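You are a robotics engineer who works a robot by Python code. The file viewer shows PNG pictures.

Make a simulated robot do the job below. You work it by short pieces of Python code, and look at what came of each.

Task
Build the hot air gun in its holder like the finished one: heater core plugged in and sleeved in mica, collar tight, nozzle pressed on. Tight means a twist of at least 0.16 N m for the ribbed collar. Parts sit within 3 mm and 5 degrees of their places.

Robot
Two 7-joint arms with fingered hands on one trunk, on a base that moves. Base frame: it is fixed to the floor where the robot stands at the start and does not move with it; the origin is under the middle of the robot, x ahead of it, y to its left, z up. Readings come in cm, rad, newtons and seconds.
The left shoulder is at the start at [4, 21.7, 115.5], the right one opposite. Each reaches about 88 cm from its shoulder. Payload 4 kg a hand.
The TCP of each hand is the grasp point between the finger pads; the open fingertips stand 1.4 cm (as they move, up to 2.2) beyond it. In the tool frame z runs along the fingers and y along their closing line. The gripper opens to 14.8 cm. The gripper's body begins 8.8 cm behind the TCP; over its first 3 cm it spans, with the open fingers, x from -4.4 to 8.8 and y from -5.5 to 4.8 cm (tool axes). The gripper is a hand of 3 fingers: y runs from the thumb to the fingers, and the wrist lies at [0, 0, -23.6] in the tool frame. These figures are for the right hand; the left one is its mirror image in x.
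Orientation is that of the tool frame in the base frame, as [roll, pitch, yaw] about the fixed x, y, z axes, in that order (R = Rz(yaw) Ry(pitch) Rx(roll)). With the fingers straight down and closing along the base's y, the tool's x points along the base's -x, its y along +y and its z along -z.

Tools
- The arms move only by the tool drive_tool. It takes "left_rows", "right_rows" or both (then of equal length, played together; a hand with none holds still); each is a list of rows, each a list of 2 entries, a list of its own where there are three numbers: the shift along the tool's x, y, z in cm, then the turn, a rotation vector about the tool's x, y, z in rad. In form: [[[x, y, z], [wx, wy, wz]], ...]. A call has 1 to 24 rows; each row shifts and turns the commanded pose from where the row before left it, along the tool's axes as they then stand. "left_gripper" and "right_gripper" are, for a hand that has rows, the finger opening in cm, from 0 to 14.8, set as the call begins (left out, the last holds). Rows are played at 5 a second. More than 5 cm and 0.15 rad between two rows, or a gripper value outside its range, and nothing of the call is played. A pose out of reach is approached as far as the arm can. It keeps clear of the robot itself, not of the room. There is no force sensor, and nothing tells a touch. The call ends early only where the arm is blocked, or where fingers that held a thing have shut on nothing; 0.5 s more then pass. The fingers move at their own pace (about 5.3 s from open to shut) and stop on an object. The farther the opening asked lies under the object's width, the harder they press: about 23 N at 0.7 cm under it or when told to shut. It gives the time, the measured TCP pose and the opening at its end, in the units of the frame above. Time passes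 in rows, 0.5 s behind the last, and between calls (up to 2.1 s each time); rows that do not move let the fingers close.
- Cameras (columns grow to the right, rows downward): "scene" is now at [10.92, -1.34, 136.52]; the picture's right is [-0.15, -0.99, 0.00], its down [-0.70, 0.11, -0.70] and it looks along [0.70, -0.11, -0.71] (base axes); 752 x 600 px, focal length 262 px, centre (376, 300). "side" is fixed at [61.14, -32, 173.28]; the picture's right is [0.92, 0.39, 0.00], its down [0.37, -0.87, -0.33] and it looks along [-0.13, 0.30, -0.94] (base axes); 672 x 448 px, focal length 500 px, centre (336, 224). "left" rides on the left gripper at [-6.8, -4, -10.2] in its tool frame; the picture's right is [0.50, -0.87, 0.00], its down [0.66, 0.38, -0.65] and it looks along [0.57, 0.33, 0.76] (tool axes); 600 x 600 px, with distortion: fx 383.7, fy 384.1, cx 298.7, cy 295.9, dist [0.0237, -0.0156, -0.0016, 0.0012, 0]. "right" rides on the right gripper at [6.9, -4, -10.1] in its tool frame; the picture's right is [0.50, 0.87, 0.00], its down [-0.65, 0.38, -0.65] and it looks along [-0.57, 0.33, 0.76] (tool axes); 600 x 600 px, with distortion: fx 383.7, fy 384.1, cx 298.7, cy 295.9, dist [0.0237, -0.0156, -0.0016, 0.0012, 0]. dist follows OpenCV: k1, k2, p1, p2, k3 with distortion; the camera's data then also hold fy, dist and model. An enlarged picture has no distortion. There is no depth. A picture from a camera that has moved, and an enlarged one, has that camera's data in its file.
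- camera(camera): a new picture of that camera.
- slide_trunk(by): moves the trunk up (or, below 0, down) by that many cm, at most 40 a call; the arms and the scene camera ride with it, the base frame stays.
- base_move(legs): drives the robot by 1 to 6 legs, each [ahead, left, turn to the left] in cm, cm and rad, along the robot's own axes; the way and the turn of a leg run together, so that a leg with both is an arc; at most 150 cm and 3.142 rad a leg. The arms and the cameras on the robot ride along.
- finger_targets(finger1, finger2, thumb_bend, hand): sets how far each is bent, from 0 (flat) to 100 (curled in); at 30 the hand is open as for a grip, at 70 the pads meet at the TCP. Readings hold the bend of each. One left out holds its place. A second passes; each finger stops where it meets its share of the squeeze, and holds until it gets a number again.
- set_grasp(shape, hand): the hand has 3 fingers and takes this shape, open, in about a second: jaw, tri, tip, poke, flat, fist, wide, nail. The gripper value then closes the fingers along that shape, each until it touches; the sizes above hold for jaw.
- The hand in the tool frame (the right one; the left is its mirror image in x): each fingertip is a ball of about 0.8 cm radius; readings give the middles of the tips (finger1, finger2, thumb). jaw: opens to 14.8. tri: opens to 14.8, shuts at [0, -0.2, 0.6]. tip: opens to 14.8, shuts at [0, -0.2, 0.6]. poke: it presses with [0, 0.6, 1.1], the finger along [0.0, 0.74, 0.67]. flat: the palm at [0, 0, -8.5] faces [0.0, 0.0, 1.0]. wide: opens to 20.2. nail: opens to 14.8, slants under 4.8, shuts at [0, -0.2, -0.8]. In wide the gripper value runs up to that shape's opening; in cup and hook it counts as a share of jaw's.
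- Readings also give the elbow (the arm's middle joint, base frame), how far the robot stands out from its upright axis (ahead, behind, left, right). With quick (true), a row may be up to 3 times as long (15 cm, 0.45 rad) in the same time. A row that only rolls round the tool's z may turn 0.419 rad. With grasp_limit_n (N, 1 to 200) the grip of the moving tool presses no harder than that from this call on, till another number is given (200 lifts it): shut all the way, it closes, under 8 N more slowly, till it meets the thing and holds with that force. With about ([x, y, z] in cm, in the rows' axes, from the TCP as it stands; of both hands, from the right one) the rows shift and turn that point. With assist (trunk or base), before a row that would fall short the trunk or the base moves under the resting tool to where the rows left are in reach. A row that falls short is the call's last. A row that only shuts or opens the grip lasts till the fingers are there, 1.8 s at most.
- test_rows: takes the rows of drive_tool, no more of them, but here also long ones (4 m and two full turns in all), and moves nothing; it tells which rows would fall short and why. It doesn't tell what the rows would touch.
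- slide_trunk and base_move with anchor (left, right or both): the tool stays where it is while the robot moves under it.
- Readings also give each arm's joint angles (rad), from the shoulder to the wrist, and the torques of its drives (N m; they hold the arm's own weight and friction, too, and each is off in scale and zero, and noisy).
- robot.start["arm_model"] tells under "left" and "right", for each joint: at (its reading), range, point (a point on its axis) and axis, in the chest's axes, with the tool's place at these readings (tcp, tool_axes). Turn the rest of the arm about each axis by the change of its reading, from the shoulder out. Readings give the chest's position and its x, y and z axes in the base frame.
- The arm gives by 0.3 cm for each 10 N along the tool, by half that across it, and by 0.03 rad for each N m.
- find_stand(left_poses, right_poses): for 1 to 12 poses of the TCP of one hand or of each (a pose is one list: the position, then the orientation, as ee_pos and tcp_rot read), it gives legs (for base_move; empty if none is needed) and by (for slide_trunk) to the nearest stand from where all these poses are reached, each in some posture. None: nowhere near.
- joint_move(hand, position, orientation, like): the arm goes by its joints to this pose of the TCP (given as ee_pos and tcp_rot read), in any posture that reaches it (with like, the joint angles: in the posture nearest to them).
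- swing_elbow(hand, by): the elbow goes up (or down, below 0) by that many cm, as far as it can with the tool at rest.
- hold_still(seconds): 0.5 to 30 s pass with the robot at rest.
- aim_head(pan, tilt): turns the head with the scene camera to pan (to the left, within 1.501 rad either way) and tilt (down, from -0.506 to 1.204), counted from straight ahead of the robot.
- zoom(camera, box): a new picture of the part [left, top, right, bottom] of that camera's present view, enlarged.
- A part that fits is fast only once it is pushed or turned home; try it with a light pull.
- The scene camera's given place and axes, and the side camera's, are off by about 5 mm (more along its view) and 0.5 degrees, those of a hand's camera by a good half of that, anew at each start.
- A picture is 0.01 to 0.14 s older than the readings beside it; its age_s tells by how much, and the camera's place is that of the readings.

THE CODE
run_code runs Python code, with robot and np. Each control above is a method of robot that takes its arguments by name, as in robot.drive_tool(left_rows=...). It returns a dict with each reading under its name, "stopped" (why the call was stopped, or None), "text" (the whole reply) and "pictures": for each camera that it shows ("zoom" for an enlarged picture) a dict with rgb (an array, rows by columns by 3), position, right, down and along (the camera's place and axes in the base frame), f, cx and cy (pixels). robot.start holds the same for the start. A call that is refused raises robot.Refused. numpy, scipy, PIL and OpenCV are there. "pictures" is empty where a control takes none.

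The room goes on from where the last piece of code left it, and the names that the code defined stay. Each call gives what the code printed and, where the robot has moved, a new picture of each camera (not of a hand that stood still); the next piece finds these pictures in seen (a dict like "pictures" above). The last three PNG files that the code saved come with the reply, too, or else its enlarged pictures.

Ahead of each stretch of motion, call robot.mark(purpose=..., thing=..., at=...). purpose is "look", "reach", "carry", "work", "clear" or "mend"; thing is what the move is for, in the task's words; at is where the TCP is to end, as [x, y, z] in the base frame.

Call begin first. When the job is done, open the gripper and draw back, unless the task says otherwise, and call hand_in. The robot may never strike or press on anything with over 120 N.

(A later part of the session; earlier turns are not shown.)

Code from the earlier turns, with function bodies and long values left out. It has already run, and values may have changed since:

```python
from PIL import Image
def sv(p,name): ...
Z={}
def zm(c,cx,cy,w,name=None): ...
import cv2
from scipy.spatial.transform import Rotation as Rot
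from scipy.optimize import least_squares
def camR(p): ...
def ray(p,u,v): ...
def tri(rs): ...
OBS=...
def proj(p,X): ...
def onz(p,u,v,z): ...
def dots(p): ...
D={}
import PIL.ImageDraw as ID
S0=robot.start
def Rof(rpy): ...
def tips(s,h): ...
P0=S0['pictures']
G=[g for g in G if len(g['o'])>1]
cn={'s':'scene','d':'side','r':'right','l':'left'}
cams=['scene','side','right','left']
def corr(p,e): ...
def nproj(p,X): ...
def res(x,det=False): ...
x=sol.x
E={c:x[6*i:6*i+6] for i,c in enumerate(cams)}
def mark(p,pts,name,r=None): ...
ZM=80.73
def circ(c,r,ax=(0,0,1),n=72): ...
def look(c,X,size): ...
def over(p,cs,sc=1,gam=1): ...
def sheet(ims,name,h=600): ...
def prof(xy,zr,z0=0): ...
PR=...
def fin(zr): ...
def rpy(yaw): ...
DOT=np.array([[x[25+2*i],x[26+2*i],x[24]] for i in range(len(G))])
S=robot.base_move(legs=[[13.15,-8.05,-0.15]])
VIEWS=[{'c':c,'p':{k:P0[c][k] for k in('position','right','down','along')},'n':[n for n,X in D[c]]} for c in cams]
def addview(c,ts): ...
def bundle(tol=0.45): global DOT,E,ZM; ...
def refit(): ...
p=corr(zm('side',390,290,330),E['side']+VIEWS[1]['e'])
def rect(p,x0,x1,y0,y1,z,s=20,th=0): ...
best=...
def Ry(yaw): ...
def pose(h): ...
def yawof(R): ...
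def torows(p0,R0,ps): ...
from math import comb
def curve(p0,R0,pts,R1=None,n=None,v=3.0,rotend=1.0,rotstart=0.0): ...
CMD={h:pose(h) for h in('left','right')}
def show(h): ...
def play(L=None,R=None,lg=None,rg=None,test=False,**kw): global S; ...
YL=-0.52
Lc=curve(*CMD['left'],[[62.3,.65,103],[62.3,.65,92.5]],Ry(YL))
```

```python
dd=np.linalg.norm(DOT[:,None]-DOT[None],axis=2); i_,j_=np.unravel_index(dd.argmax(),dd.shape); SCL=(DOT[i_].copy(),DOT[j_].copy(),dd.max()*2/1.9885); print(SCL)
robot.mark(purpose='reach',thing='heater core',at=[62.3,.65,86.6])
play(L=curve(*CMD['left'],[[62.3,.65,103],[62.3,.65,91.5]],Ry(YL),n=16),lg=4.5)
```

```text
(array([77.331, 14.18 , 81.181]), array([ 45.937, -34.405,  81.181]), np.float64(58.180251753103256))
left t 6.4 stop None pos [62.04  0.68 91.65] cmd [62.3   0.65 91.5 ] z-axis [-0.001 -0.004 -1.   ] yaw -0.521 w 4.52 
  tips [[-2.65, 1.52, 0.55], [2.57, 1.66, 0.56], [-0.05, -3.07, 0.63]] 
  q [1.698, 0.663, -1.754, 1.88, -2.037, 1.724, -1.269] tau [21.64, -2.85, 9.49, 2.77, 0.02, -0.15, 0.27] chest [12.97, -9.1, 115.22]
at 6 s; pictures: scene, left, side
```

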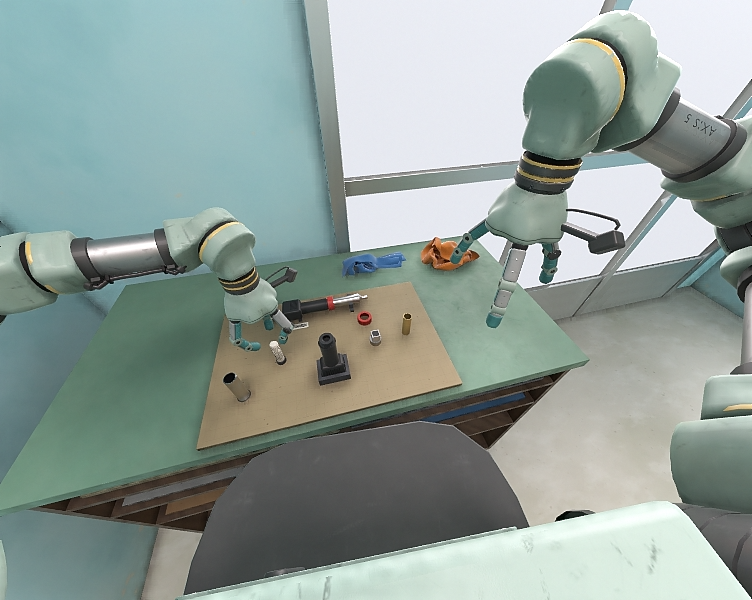

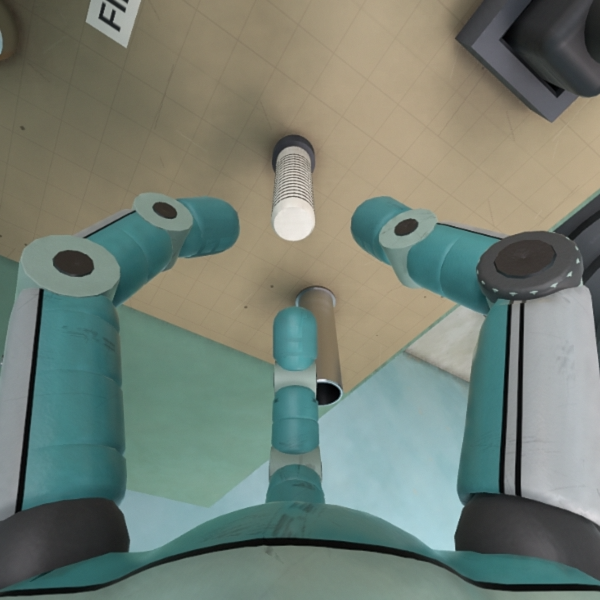

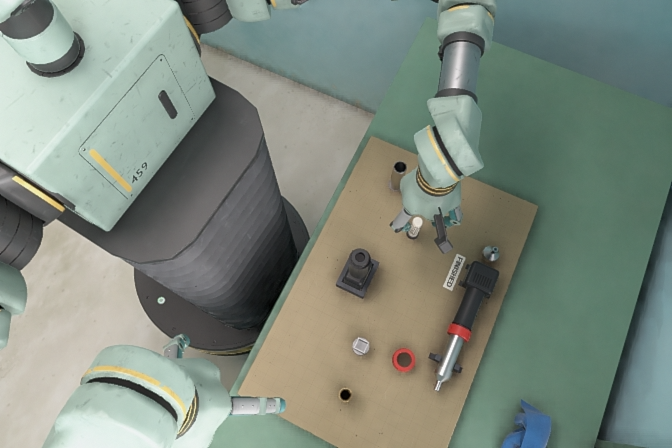

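```python
def bundle(tol=0.45,sp=.06,sr=.0015):
    global E,ZM,DOT
    G=[]
    for i,v in enumerate(VIEWS):
        q=corr(v['p'],E[v['c']]+v.get('e',np.zeros(6))); q.update(f=1,cx=0,cy=0)
        for n in v['n']:
            X=onz(q,n[0],n[1],ZM); ds=[np.linalg.norm(X-g['X']) for g in G]
            if ds and min(ds)<tol and i not in G[int(np.argmin(ds))]['o']: G[int(np.argmin(ds))]['o'][i]=n
            else: G.append({'X':X,'o':{i:n}})
    G=[g for g in G if len(g['o'])>1]; nv=len(VIEWS)
    ia,ib=[int(np.argmin([np.linalg.norm(g['X'][:2]-s[:2]) for g in G])) for s in SCL[:2]]
    def rs(x):
        Ee={c:x[6*i:6*i+6] for i,c in enumerate(cams)}; r=[]
        C=[corr(v['p'],Ee[v['c']]+x[25+6*i:31+6*i]) for i,v in enumerate(VIEWS)]; RR=[camR(c) for c in C]; k=25+6*nv
        XYs=x[k:].reshape(-1,2)
        for g,xy in zip(G,XYs):
            X=np.array([*xy,x[24]])
            for i,n in g['o'].items():
                q=(X-C[i]['position'])@RR[i]; r+=list((q[:2]/q[2]-n)/0.00015)
        r.append((np.linalg.norm(XYs[ia]-XYs[ib])-SCL[2])/0.04)
        for c in cams:
            s=1 if c in('scene','side') else 0.55
            r+=list(Ee[c][:3]/(np.array([.35,.35,.6])*s))+list(Ee[c][3:]/(0.006*s))
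        for i in range(nv): r+=list(x[25+6*i:31+6*i]/np.array([sp]*3+[sr]*3))
        return np.array(r)
    x0=np.concatenate([E[c] for c in cams]+[[ZM],np.zeros(6*nv)]+[g['X'][:2] for g in G])
    s=least_squares(rs,x0,x_scale='jac'); s=least_squares(rs,s.x,loss='soft_l1',f_scale=2,x_scale='jac'); x=s.x
    E={c:x[6*i:6*i+6] for i,c in enumerate(cams)}; ZM=x[24]
    for i,v in enumerate(VIEWS): v['e']=x[25+6*i:31+6*i]; print(v['c'],sum(i in g['o'] for g in G),np.round(v['e'][:3],3),np.round(v['e'][3:]*1000,1))
    DOT=np.c_[x[25+6*nv:].reshape(-1,2),np.full(len(G),ZM)]
    r=rs(x); print('rms',r.std(),np.abs(r).max(),ZM); print(E)
print(addview('left',[(120,120,240),(300,120,240),(460,150,240),(260,270,200),(390,280,200)]))
print(addview('scene',[(x_,y_,90) for x_,y_ in [(325,325),(395,310),(235,410),(310,395),(380,380),(430,365)]]))
bundle(); TOP=refit()
for v in VIEWS: print(v['c'],v['p']['position'])
vs=[look(c,TOP['core']+[0,0,1],11) for c in('scene','side','left')]
def tipc(h,p): return [(t,.8,t-p['position']) for t in tips(S,h)]
sheet([over(p,prof(TOP['core'],PR['core'],ZM)+tipc('left',p)) for p in vs],'a.png')
p_,R_=pose('left');print(R_.T@(vs[2]['raw']['position']-p_),R_.T@camR(vs[2]['raw']))
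```

```text
4
18
scene 23 [-0.005  0.035 -0.037] [-0.1 -0.2  0. ]
side 22 [-0.007  0.003  0.006] [-0.1 -0.4 -0. ]
right 23 [0.071 0.026 0.009] [ 0.3  0.5 -0.8]
left 3 [ 0.017  0.099 -0.03 ] [-1.4  1.   0.5]
scene 24 [ 0.001 -0.016  0.014] [-0.1 -0.1  0.1]
right 13 [-0.06  -0.02  -0.005] [-0.1 -1.1  0.4]
left 12 [-0.017 -0.096 -0.042] [ 0.7 -0.4  1. ]
left 4 [-0.001 -0.007  0.066] [ 0.2 -0.  -0.8]
scene 16 [-0.    -0.016  0.017] [-0.1 -0.2  0. ]
rms 0.31351471242078816 1.6519109993046894 80.9931875665422
{'scene': array([-0.16 ,  0.04 , -0.514, -0.006, -0.008,  0.002]), 'side': array([-0.255,  0.114,  0.682, -0.001, -0.007, -0.   ]), 'right': array([ 0.081,  0.055,  0.125,  0.001, -0.003, -0.002]), 'left': array([-0.014, -0.054, -0.355, -0.002,  0.003,  0.004])}
sock [ 55.633 -10.942  94.168]
core [62.251  0.716 88.236]
barrel [55.721  9.157 88.97 ]
mica [ 61.599 -31.355  87.403]
collar [ 68.838 -21.98   82.607]
noz [77.181  2.471 84.808]
scene [ 10.92  -1.34 136.52]
side [ 61.14 -32.   173.28]
right [ 31.42 -28.4  119.73]
left [ 62.43  12.78 119.28]
scene [ 23.25 -12.15 136.5 ]
right [ 39.61 -41.81 119.67]
left [ 76.2   -5.69 119.34]
left [ 66.06  -6.05 101.8 ]
scene [ 23.08 -11.96 136.52]
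[ -6.845  -3.875 -10.129] [[ 0.501  0.655  0.566]
 [-0.865  0.379  0.328]
 [-0.    -0.654  0.757]]
at 6 s; pictures: a.png
```

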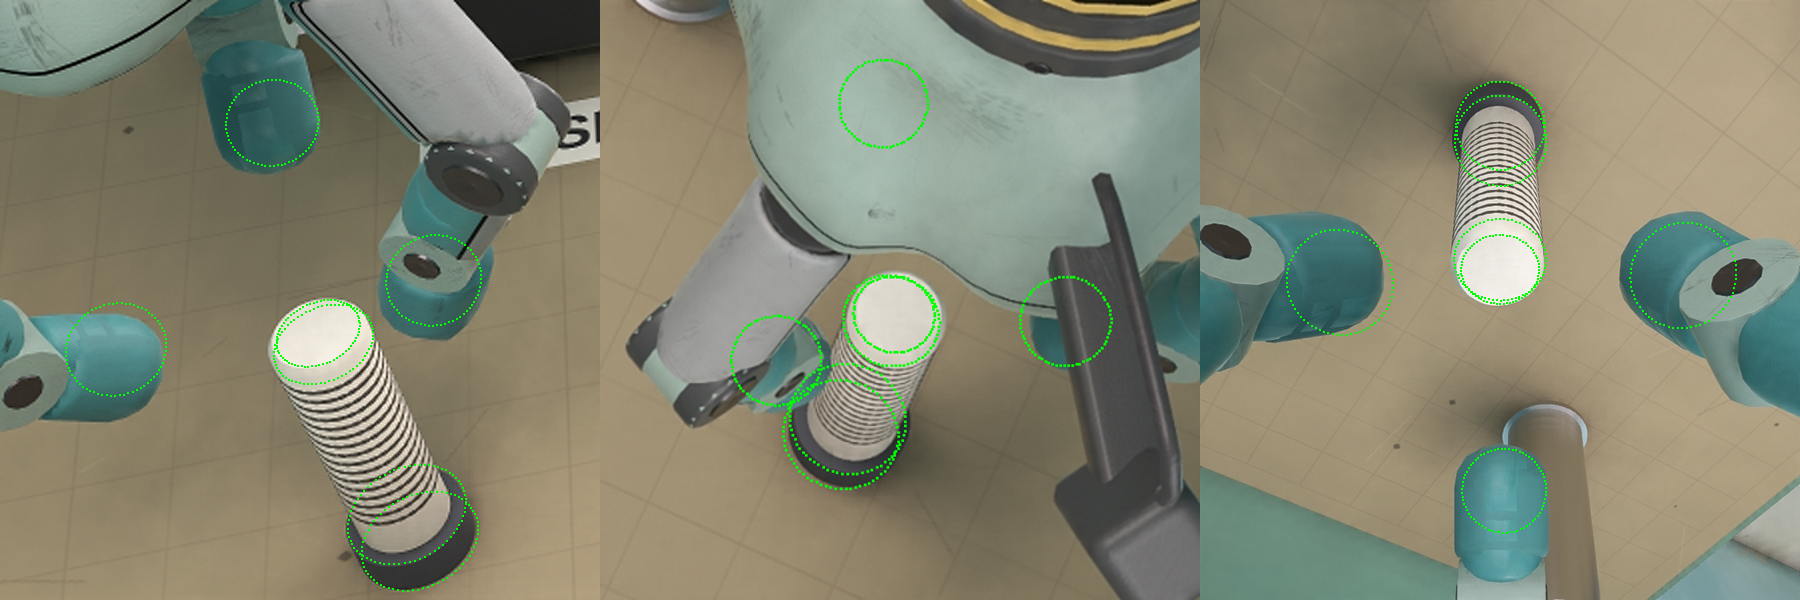

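```python
def rel(h,d,n=None,v=3.0,R1=None): return curve(*CMD[h],[CMD[h][0]+np.array(d,float)],R1,n=n,v=v)
def stay(h,n=1): return [CMD[h]]*n
play(L=rel('left',[0.05,0,-5.1],n=5),lg=2.9)
play(L=stay('left'),lg=0,grasp_limit_n=20)
vs=[look(c,TOP['core']+[0,0,-3],10) for c in('scene','side','left')]
sheet([over(p,prof(TOP['core'],PR['core'],ZM)) for p in vs],'a.png')
```

```text
left t 7.9 stop None pos [62.15  0.71 86.42] cmd [62.35  0.65 86.4 ] z-axis [-0.001 -0.004 -1.   ] yaw -0.521 w 2.92 
  tips [[-1.99, 1.06, 0.59], [1.94, 1.08, 0.55], [-0.01, -2.25, 0.59]] 
  q [1.599, 0.653, -1.782, 1.859, -2.1, 1.642, -1.23] tau [21.47, -2.99, 8.97, 3.42, 0.0, -0.24, 0.29] chest [12.98, -9.1, 115.22]
left t 9.2 stop None pos [62.15  0.71 86.41] cmd [62.35  0.65 86.4 ] z-axis [-0.001 -0.004 -1.   ] yaw -0.521 w 1.41 
  tips [[-1.19, 0.77, 0.59], [1.17, 0.68, 0.54], [0.03, -1.33, 0.48]] 
  q [1.599, 0.654, -1.782, 1.859, -2.1, 1.641, -1.23] tau [22.05, -2.19, 9.54, 3.51, 0.09, -0.09, 0.23] chest [12.98, -9.11, 115.22]
at 9 s; pictures: scene, left, side, a.png
```

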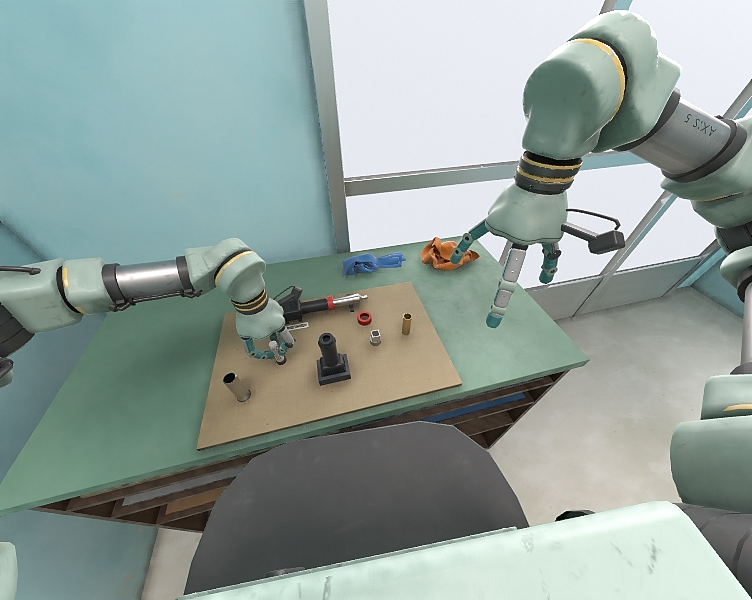

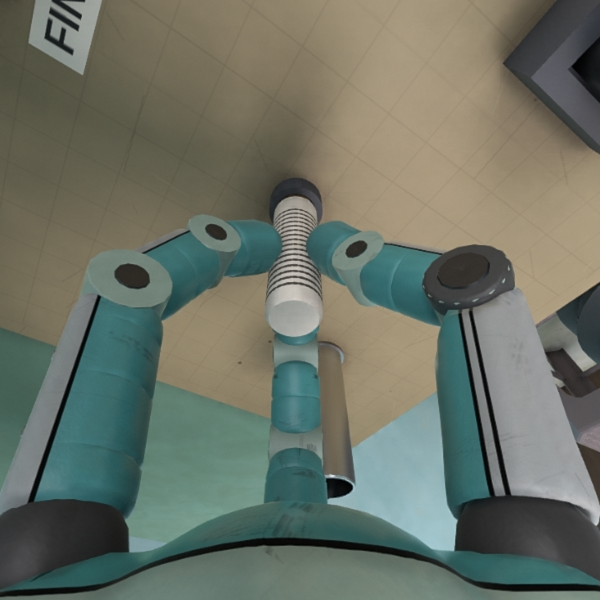

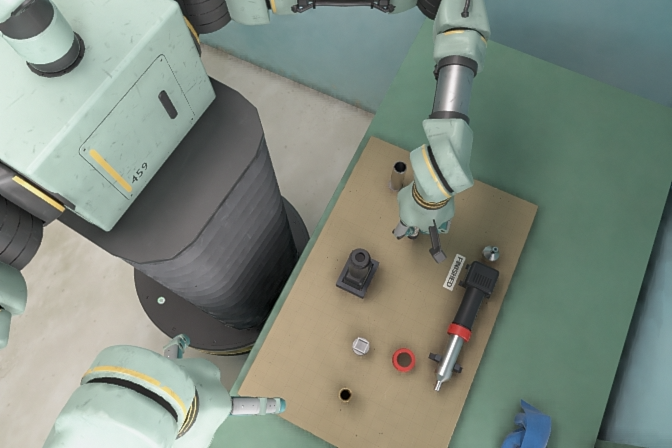

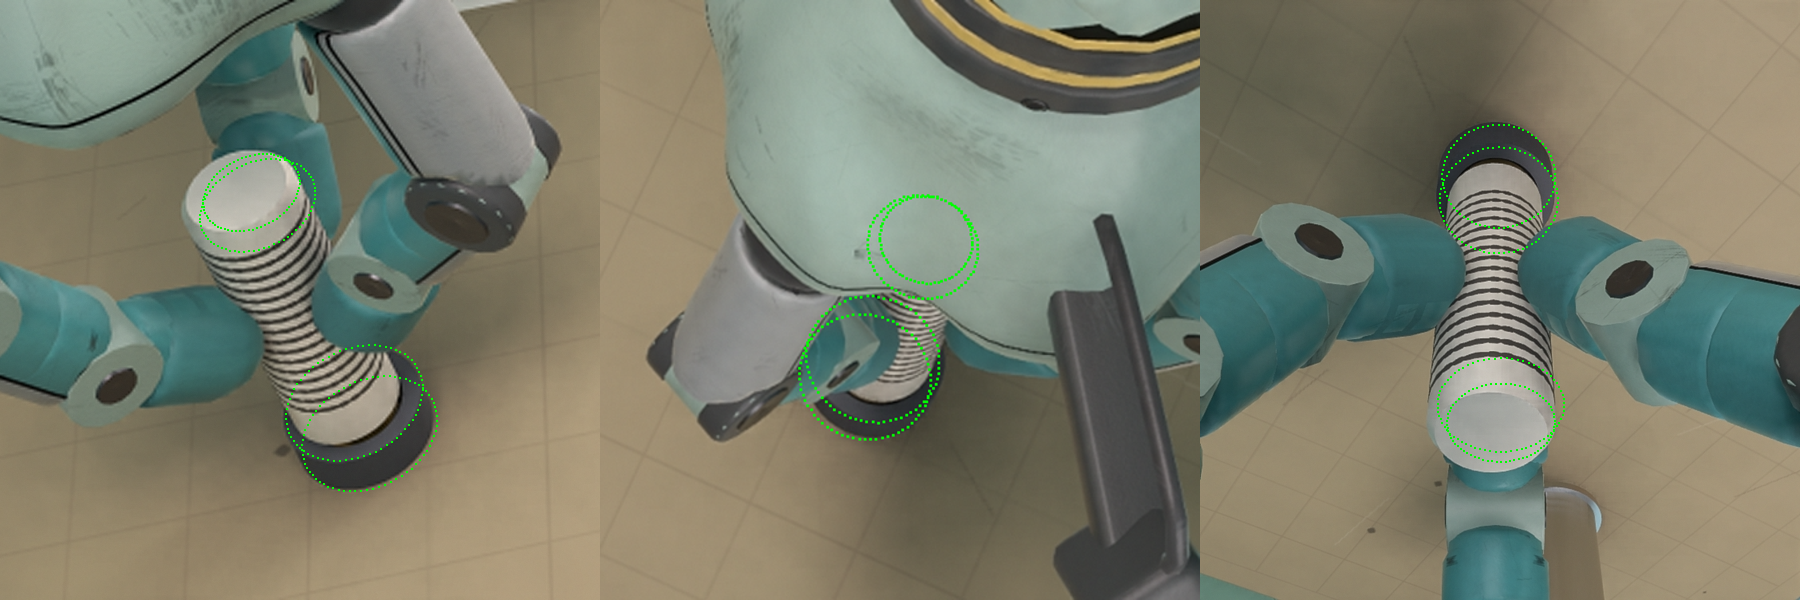

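```python
robot.mark(purpose='carry',thing='heater core',at=[55.7,-11,98.6])
play(L=rel('left',[0,0,3.5],n=5))
vs=[look(c,TOP['core']+[0,0,-1],11) for c in('scene','left')]
sheet([over(p,[]) for p in vs],'a.png',800)
```

```text
left t 10.7 stop None pos [62.15  0.7  89.97] cmd [62.35  0.65 89.9 ] z-axis [ 0.001 -0.005 -1.   ] yaw -0.521 w 1.42 
  tips [[-1.19, 0.77, 0.59], [1.17, 0.68, 0.54], [0.03, -1.33, 0.48]] 
  q [1.669, 0.66, -1.766, 1.874, -2.054, 1.696, -1.255] tau [22.68, -2.66, 9.55, 3.04, 0.15, -0.01, 0.22] chest [12.98, -9.11, 115.22]
at 11 s; pictures: scene, left, side, a.png
```

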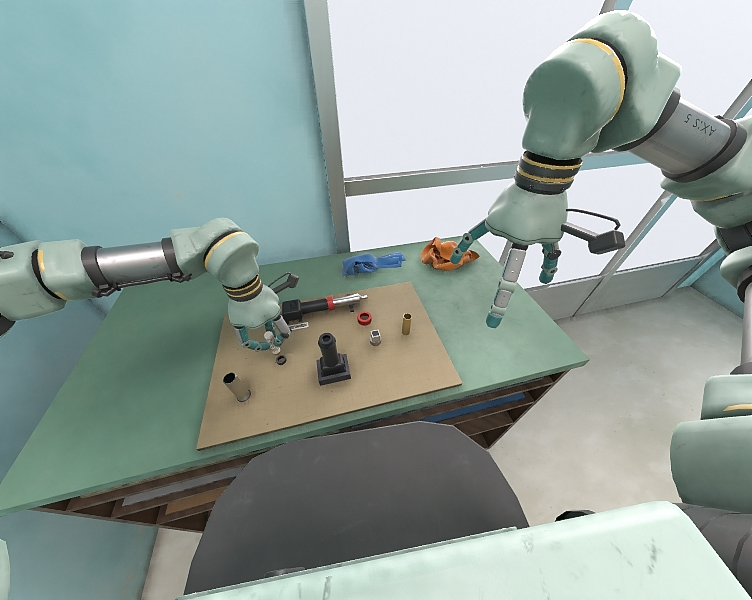

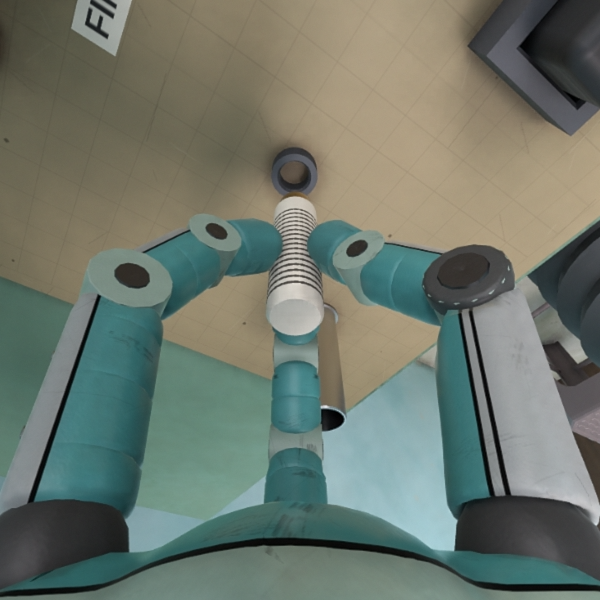

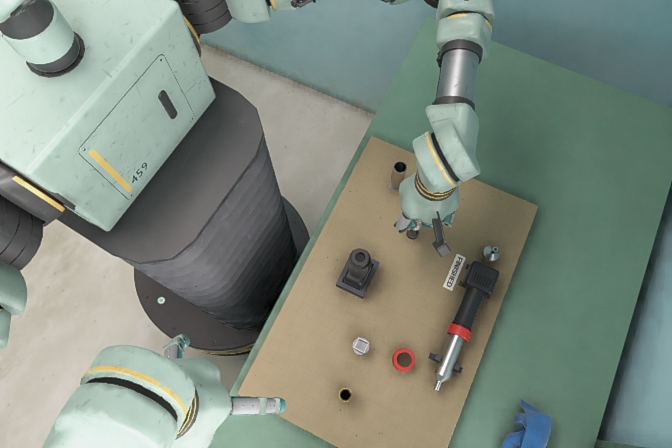

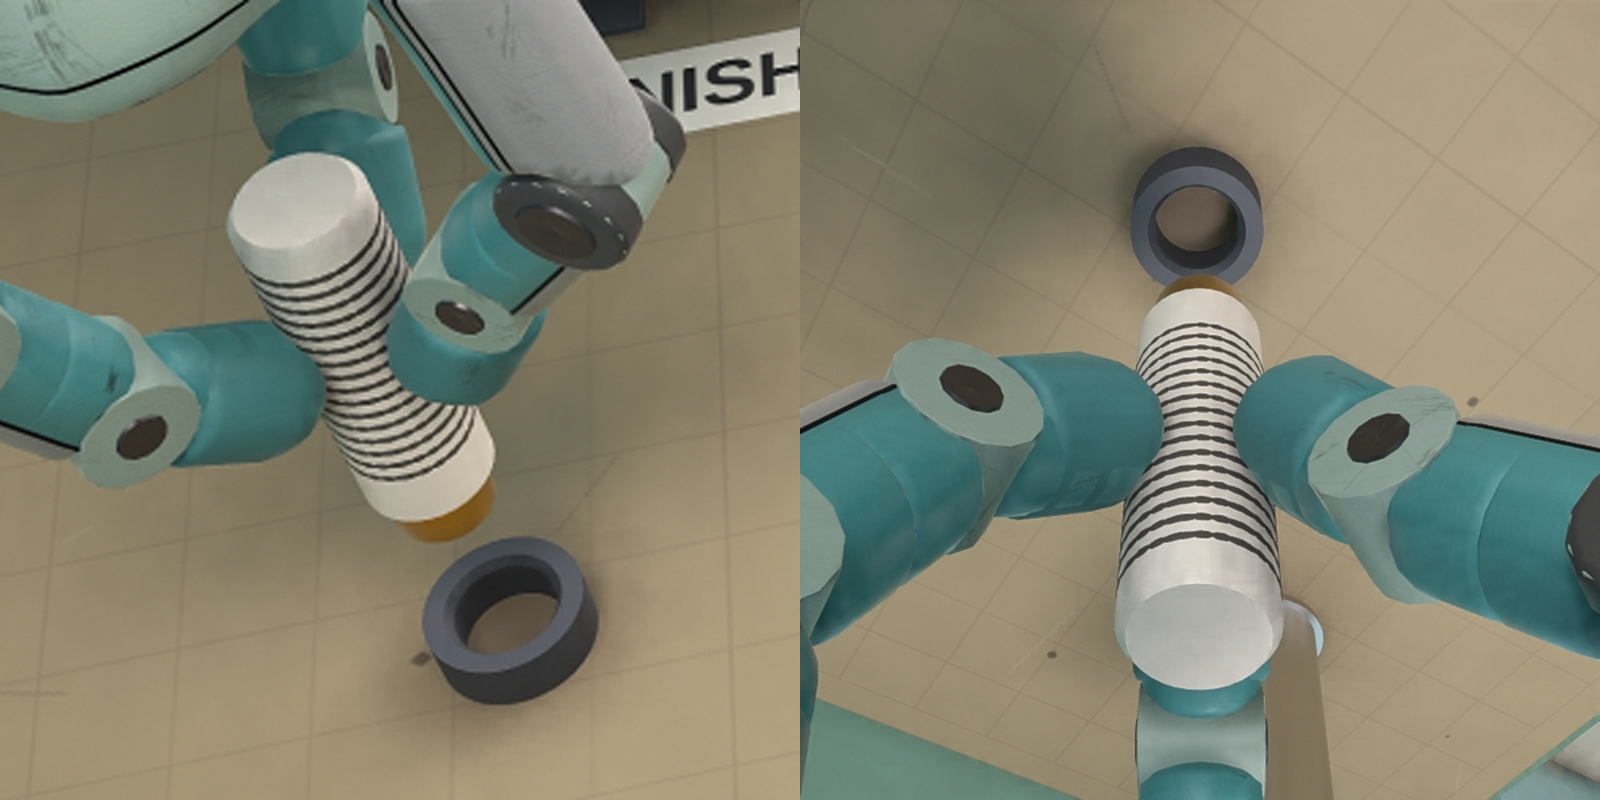

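```python
SK=np.array([55.64,-10.95,94.18])
play(L=curve(*CMD['left'],[[62.35,.65,99],[62.35,.65,104],[55.74,-11,104],[55.74,-11,100.1]],n=12))
vs=[look(c,SK+[0,0,3.3],10) for c in('scene','left')]
def sockc(c=None):
    c=SK if c is None else c
    return [(c,.835),(c,1.415),(c-[0,0,1.15],1.81)]
sheet([over(p,sockc(),gam=.8) for p in vs],'a.png',800)
```

```text
left t 13.9 stop None pos [ 55.5  -10.92  99.99] cmd [ 55.74 -11.   100.1 ] z-axis [-0.001 -0.004 -1.   ] yaw -0.521 w 1.43 
  tips [[-1.2, 0.61, 0.54], [1.17, 0.68, 0.54], [0.03, -1.33, 0.48]] 
  q [1.819, 0.375, -1.609, 1.908, -1.934, 1.869, -1.016] tau [21.59, -1.71, 9.55, 1.3, 0.11, -0.11, 0.22] chest [12.95, -9.28, 115.4]
at 14 s; pictures: scene, left, side, a.png
```

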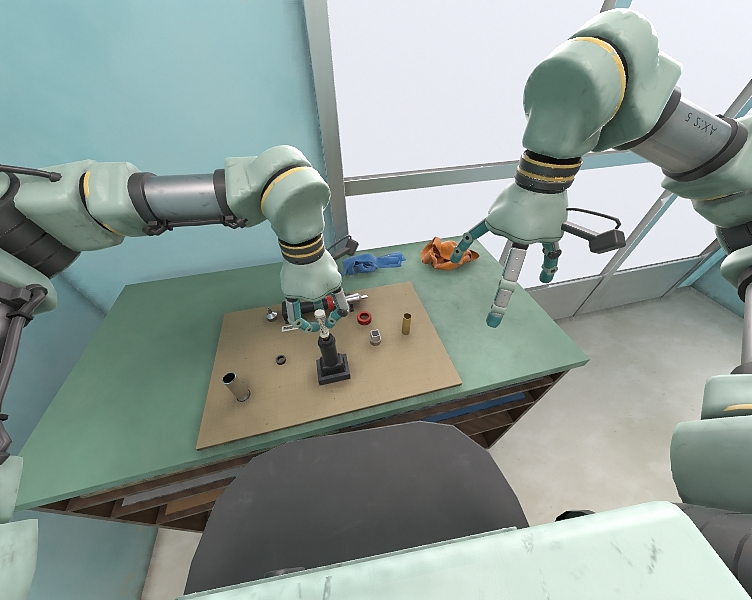

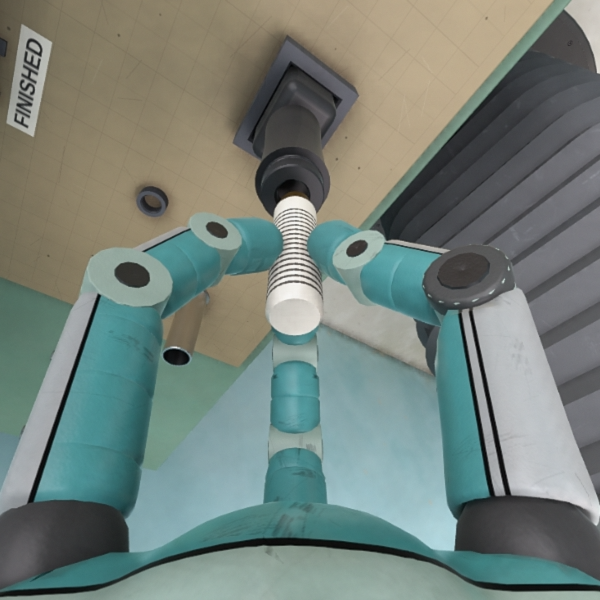

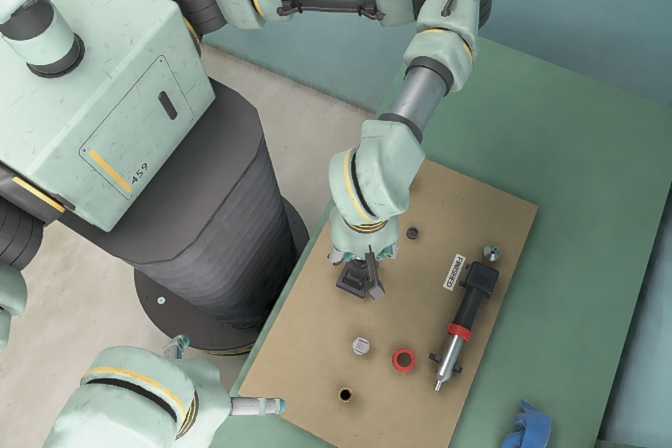

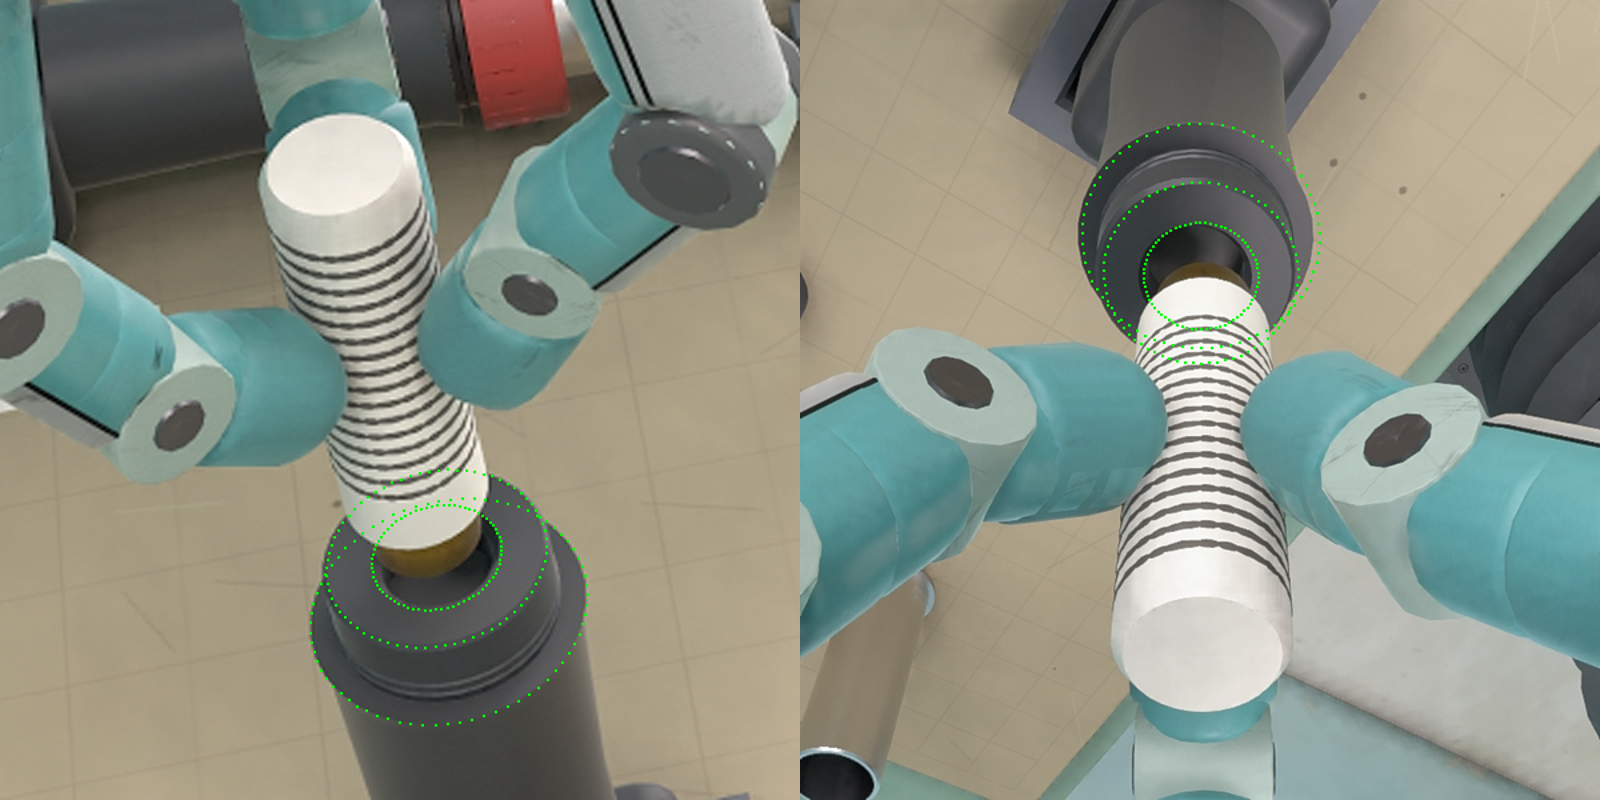

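```python
def feats(p,c,ax,M):
    """M: ('c',z,r,a0,a1) arc, angles in deg from the side facing the camera; ('s',z0,z1,r[,sides]) silhouette"""
    ax=np.array(ax,float);ax=ax/np.linalg.norm(ax); d=p['position']-c; d=d-ax*(d@ax); L=np.linalg.norm(d); a=d/L; b=np.cross(ax,a); X=[];T=[]
    for m in M:
        if m[0]=='c':
            t=np.radians(np.arange(m[3],m[4]+.1,6)); X.append(c+ax*m[1]+m[2]*(np.outer(np.cos(t),a)+np.outer(np.sin(t),b))); T.append(np.outer(-np.sin(t),a)+np.outer(np.cos(t),b))
        else:
            th=np.arccos(m[3]/L); zs=np.linspace(m[1],m[2],16)
            for sg in (m[4] if len(m)>4 else (1,-1)):
                X.append(c+np.outer(zs,ax)+m[3]*(np.cos(th)*a+sg*np.sin(th)*b)); T.append(np.tile(ax,(len(zs),1)))
    X=np.vstack(X);T=np.vstack(T); uv=proj(p,X); t=proj(p,X+.01*T)-uv; t/=np.linalg.norm(t,axis=1)[:,None]
    return uv,np.c_[-t[:,1],t[:,0]]
def prep(p):
    if 'g' not in p:
        p['g']=cv2.GaussianBlur((p['rgb']/255.).astype(np.float32)**.7,(0,0),1.0); r,g,b=[cv2.GaussianBlur(p['rgb'],(0,0),1.5)[...,i].astype(float) for i in range(3)]
        m=((r<.62*g)&(b>.93*g)&(g>35)).astype(np.uint8); m=cv2.morphologyEx(m,cv2.MORPH_OPEN,np.ones((13,13),np.uint8)); p['m']=cv2.dilate(m,np.ones((9,9),np.uint8))
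def search(p,uv,nr,k,thr=.006):
    prep(p); s=np.arange(-k-1,k+1.01,.5); Q=uv[:,None]+s[None,:,None]*nr[:,None]-.5
    I=cv2.remap(p['g'],Q[...,0].astype(np.float32),Q[...,1].astype(np.float32),cv2.INTER_LINEAR,borderMode=cv2.BORDER_REPLICATE)
    g=np.linalg.norm(I[:,4:]-I[:,:-4],axis=2)/2; s=s[2:-2]; j=(g*np.exp(-.5*(s/(1.2*k))**2)).argmax(1); tg=uv+s[j][:,None]*nr
    H,W=p['m'].shape; ins=(tg[:,0]>2)&(tg[:,0]<W-2)&(tg[:,1]>2)&(tg[:,1]<H-2)
    ok=ins&(g[np.arange(len(j)),j]>thr)&(j>0)&(j<len(s)-1)&(p['m'][tg[:,1].astype(int).clip(0,H-1),tg[:,0].astype(int).clip(0,W-1)]==0)
    return tg,ok
def efit(ps,fn,x0,ks=(12,8,5,3,3),prior=None):
    x=np.array(x0,float)
    for k in ks:
        Tg=[]
        for p in ps:
            uv,nr=fn(p,x); tg,ok=search(p,uv,nr,k); Tg.append((tg,nr,ok))
        def r(y):
            o=[((fn(p,y)[0]-tg)*nr).sum(1)[ok] for p,(tg,nr,ok) in zip(ps,Tg)]
            if prior is not None: o.append((y-x0)/np.array(prior))
            return np.concatenate(o)
        s=least_squares(r,x,loss='cauchy',f_scale=max(1,k/3),x_scale='jac'); x=s.x
    print('  fit n',len(s.fun),'med',np.median(np.abs(s.fun)).round(2)); return x
def align(p,c,M,ax=(0,0,1),ks=(12,8,5,3,3)):
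    def fn(p,x):
        uv,nr=feats(p,c,ax,M); return uv+x,nr
    x=efit([p],fn,[0,0],ks); p['cx']+=x[0];p['cy']+=x[1]; print('  shift',p['cam'],x)
def drawf(p,L,gam=.8):
    im=Image.fromarray((255*(p['rgb']/255.)**gam).astype(np.uint8)); im=im.resize((im.width*2,im.height*2),Image.BICUBIC); dr=ID.Draw(im)
    for (c,ax,M),col in zip(L,[(0,255,0),(255,0,255),(255,255,0)]):
        for u,v in feats(p,c,ax,M(p) if callable(M) else M)[0]*2: dr.ellipse([u-2,v-2,u+1,v+1],fill=col)
    return im
MS=[('c',0,.835,-70,70),('c',-1.15,1.81,-110,110)]
for p in vs: align(p,SK,MS)
def MC(x): return [('c',0,x[5],-80,80),('s',0.05,.6,x[5]),('s',5.3,5.8,x[5]),('c',x[6],x[7],-180,174),('c',x[8],.68,-50,50)]
xc=efit(vs,lambda p,x:feats(p,x[:3],[x[3],x[4],1],MC(x)),[55.6,-11,95.7,0,0.01,.93,6.25,.8,-.9],ks=(20,12,8,5,3,3)); print(xc)
sheet([drawf(p,[(SK,(0,0,1),MS),(xc[:3],[xc[3],xc[4],1],MC(xc))]) for p in vs],'a.png',800)
```

```text
fit n 57 med 0.8
  shift scene [-0.787 -1.263]
  fit n 60 med 0.48
  shift left [-4.294  0.492]
  fit n 293 med 0.3
[ 55.486 -10.904  95.746   0.002   0.002   0.903   6.23    0.782  -0.303]
at 14 s; pictures: a.png
```

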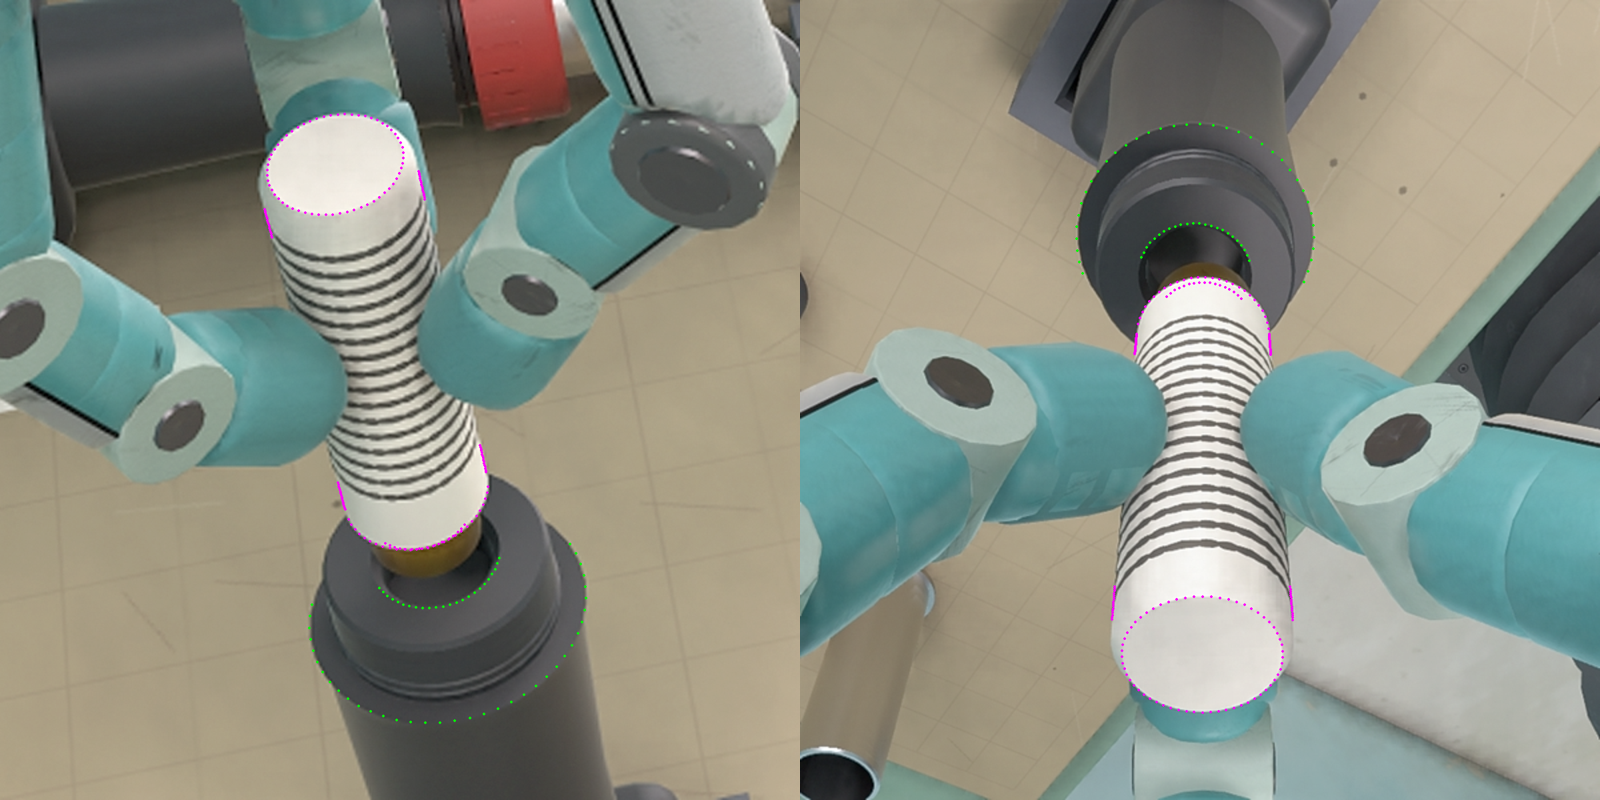

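```python
def jac(h,s):
    m=S0['arm_model'][h]; q=np.array(s[h+'_joint angles'])-m['at']; P=np.array(m['point']+[m['tcp']]); A=np.array(m['axis'])
    for i in range(7):
        R=Rot.from_rotvec(A[i]/np.linalg.norm(A[i])*q[i]).as_matrix(); P[i+1:]=(P[i+1:]-P[i])@R.T+P[i]; A[i+1:]=A[i+1:]@R.T
    Rc=np.array(s['chest axes']).T
    return np.array([np.r_[Rc@np.cross(A[i],(P[7]-P[i])/100),Rc@A[i]] for i in range(7)])
def force(h,s0,s1=None):
    s1=s1 or S; J=jac(h,s1); dt=np.array(s1[h+'_joint torques'])-s0[h+'_joint torques']; w=1/np.array([.6,.6,.35,.3,.08,.08,.05])
    return -np.linalg.lstsq(J[:,:3]*w[:,None],dt*w,rcond=None)[0]
MC=[('c',0,.903,-80,80),('s',0.05,.6,.903),('s',5.3,5.8,.903),('c',6.23,.782,-180,174)]
def fitpart(vs,M,x0,ks=(20,12,8,5,3,3),prior=None):
    x=efit(vs,lambda p,x:feats(p,x[:3],[x[3],x[4],1],M(p) if callable(M) else M),x0,ks=ks,prior=prior); print('part',x,'rel',x[:3]-SK); return x
def check(h,M,x0,ms=None,zc=3.3,size=10,ks=(20,12,8,5,3,3),prior=None):
    global vs
    ms=ms or [('c',-1.15,1.81,-110,110)]
    vs=[look(c,SK+[0,0,zc],size) for c in('scene',h)]
    for p in vs: align(p,SK,ms(p) if callable(ms) else ms)
    x=fitpart(vs,M,x0,ks,prior)
    sheet([drawf(p,[(SK,(0,0,1),ms),(x[:3],[x[3],x[4],1],M)]) for p in vs],'a.png',800); return x
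Sref=S
robot.mark(purpose='work',thing='heater core',at=[55.65,-10.97,98.4])
play(L=curve(*CMD['left'],[CMD['left'][0]+[.154,-.046,-.1],CMD['left'][0]+[.154,-.046,-.2],CMD['left'][0]+[.154,-.046,-1.4]],n=8))
print(force('left',Sref))
xc=check('left',MC,[*SK[:2],94.45,0,0])
```

```text
left t 15.7 stop None pos [ 55.81 -10.87  98.87] cmd [ 55.894 -11.046  98.7  ] z-axis [-0.001 -0.004 -1.   ] yaw -0.521 w 1.36 
  tips [[-1.3, 0.67, 0.63], [1.17, 0.68, 0.54], [0.03, -1.33, 0.48]] 
  q [1.798, 0.379, -1.623, 1.909, -1.95, 1.85, -1.011] tau [21.58, -2.43, 9.26, 1.19, -0.01, -0.22, 0.28] chest [12.95, -9.28, 115.4]
[-0.426  0.471  0.973]
  fit n 35 med 0.02
  shift scene [-5.124 -3.276]
  fit n 37 med 0.44
  shift left [-8.532  6.393]
  fit n 280 med 0.47
part [ 55.672 -10.907  94.48    0.023   0.016] rel [0.032 0.043 0.3  ]
at 16 s; pictures: scene, left, side, a.png
```

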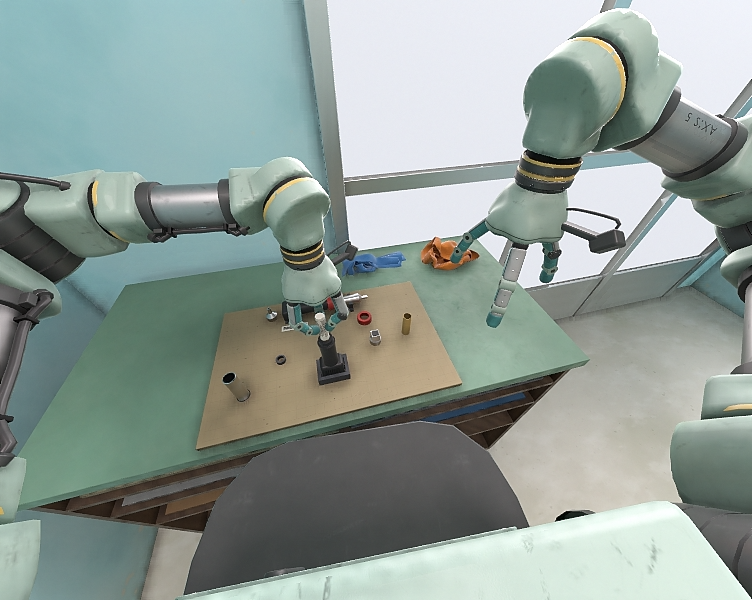

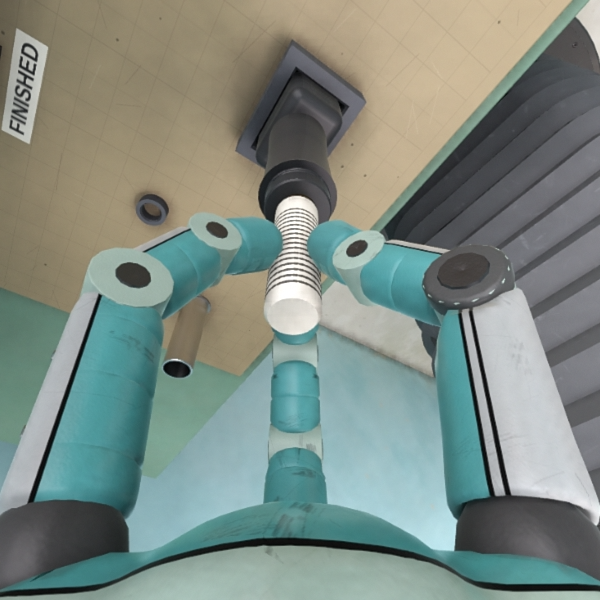

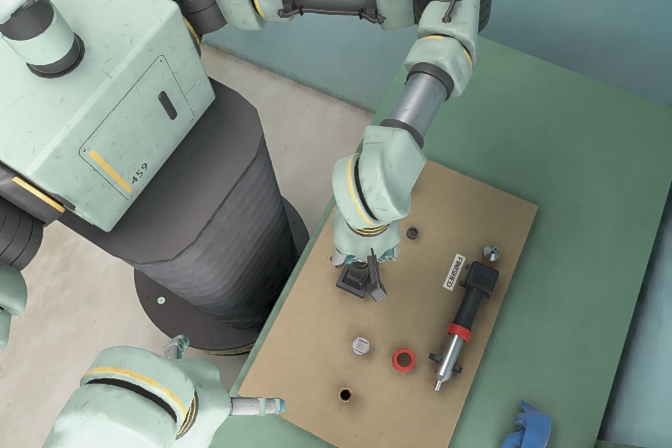

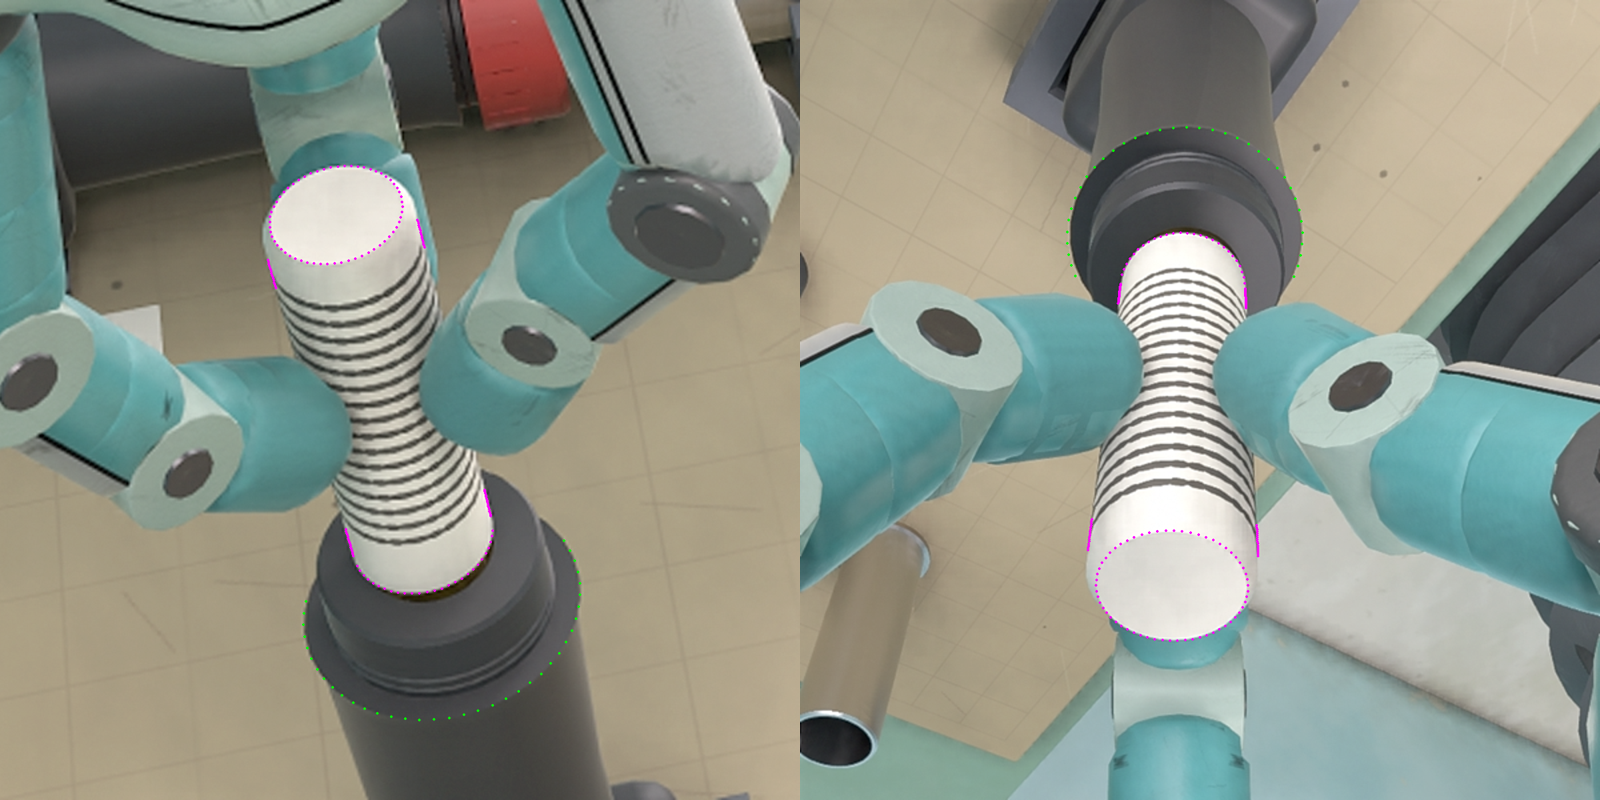

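```python
play(L=curve(*CMD['left'],[CMD['left'][0]+[-.11,-.09,-.1],CMD['left'][0]+[-.11,-.09,-.65]],n=5))
print(force('left',Sref))
xc=check('left',MC,[*SK[:2],94.25,0,0])
```

```text
left t 17.2 stop None pos [ 55.51 -10.98  98.37] cmd [ 55.784 -11.136  98.05 ] z-axis [ 0.001 -0.005 -1.   ] yaw -0.521 w 1.45 
  tips [[-1.13, 0.6, 0.42], [1.17, 0.68, 0.54], [0.03, -1.21, 0.55]] 
  q [1.789, 0.377, -1.627, 1.913, -1.957, 1.843, -1.002] tau [19.1, -2.89, 6.9, 1.26, -0.01, -0.04, 0.24] chest [12.89, -9.28, 115.39]
[-0.612 -0.503  7.781]
  fit n 36 med 0.4
  shift scene [-1.768 -0.9  ]
  fit n 36 med 0.45
  shift left [-3.922  5.074]
  fit n 282 med 0.47
part [ 55.652 -10.947  94.21    0.006   0.005] rel [0.012 0.003 0.03 ]
at 17 s; pictures: scene, left, side, a.png
```

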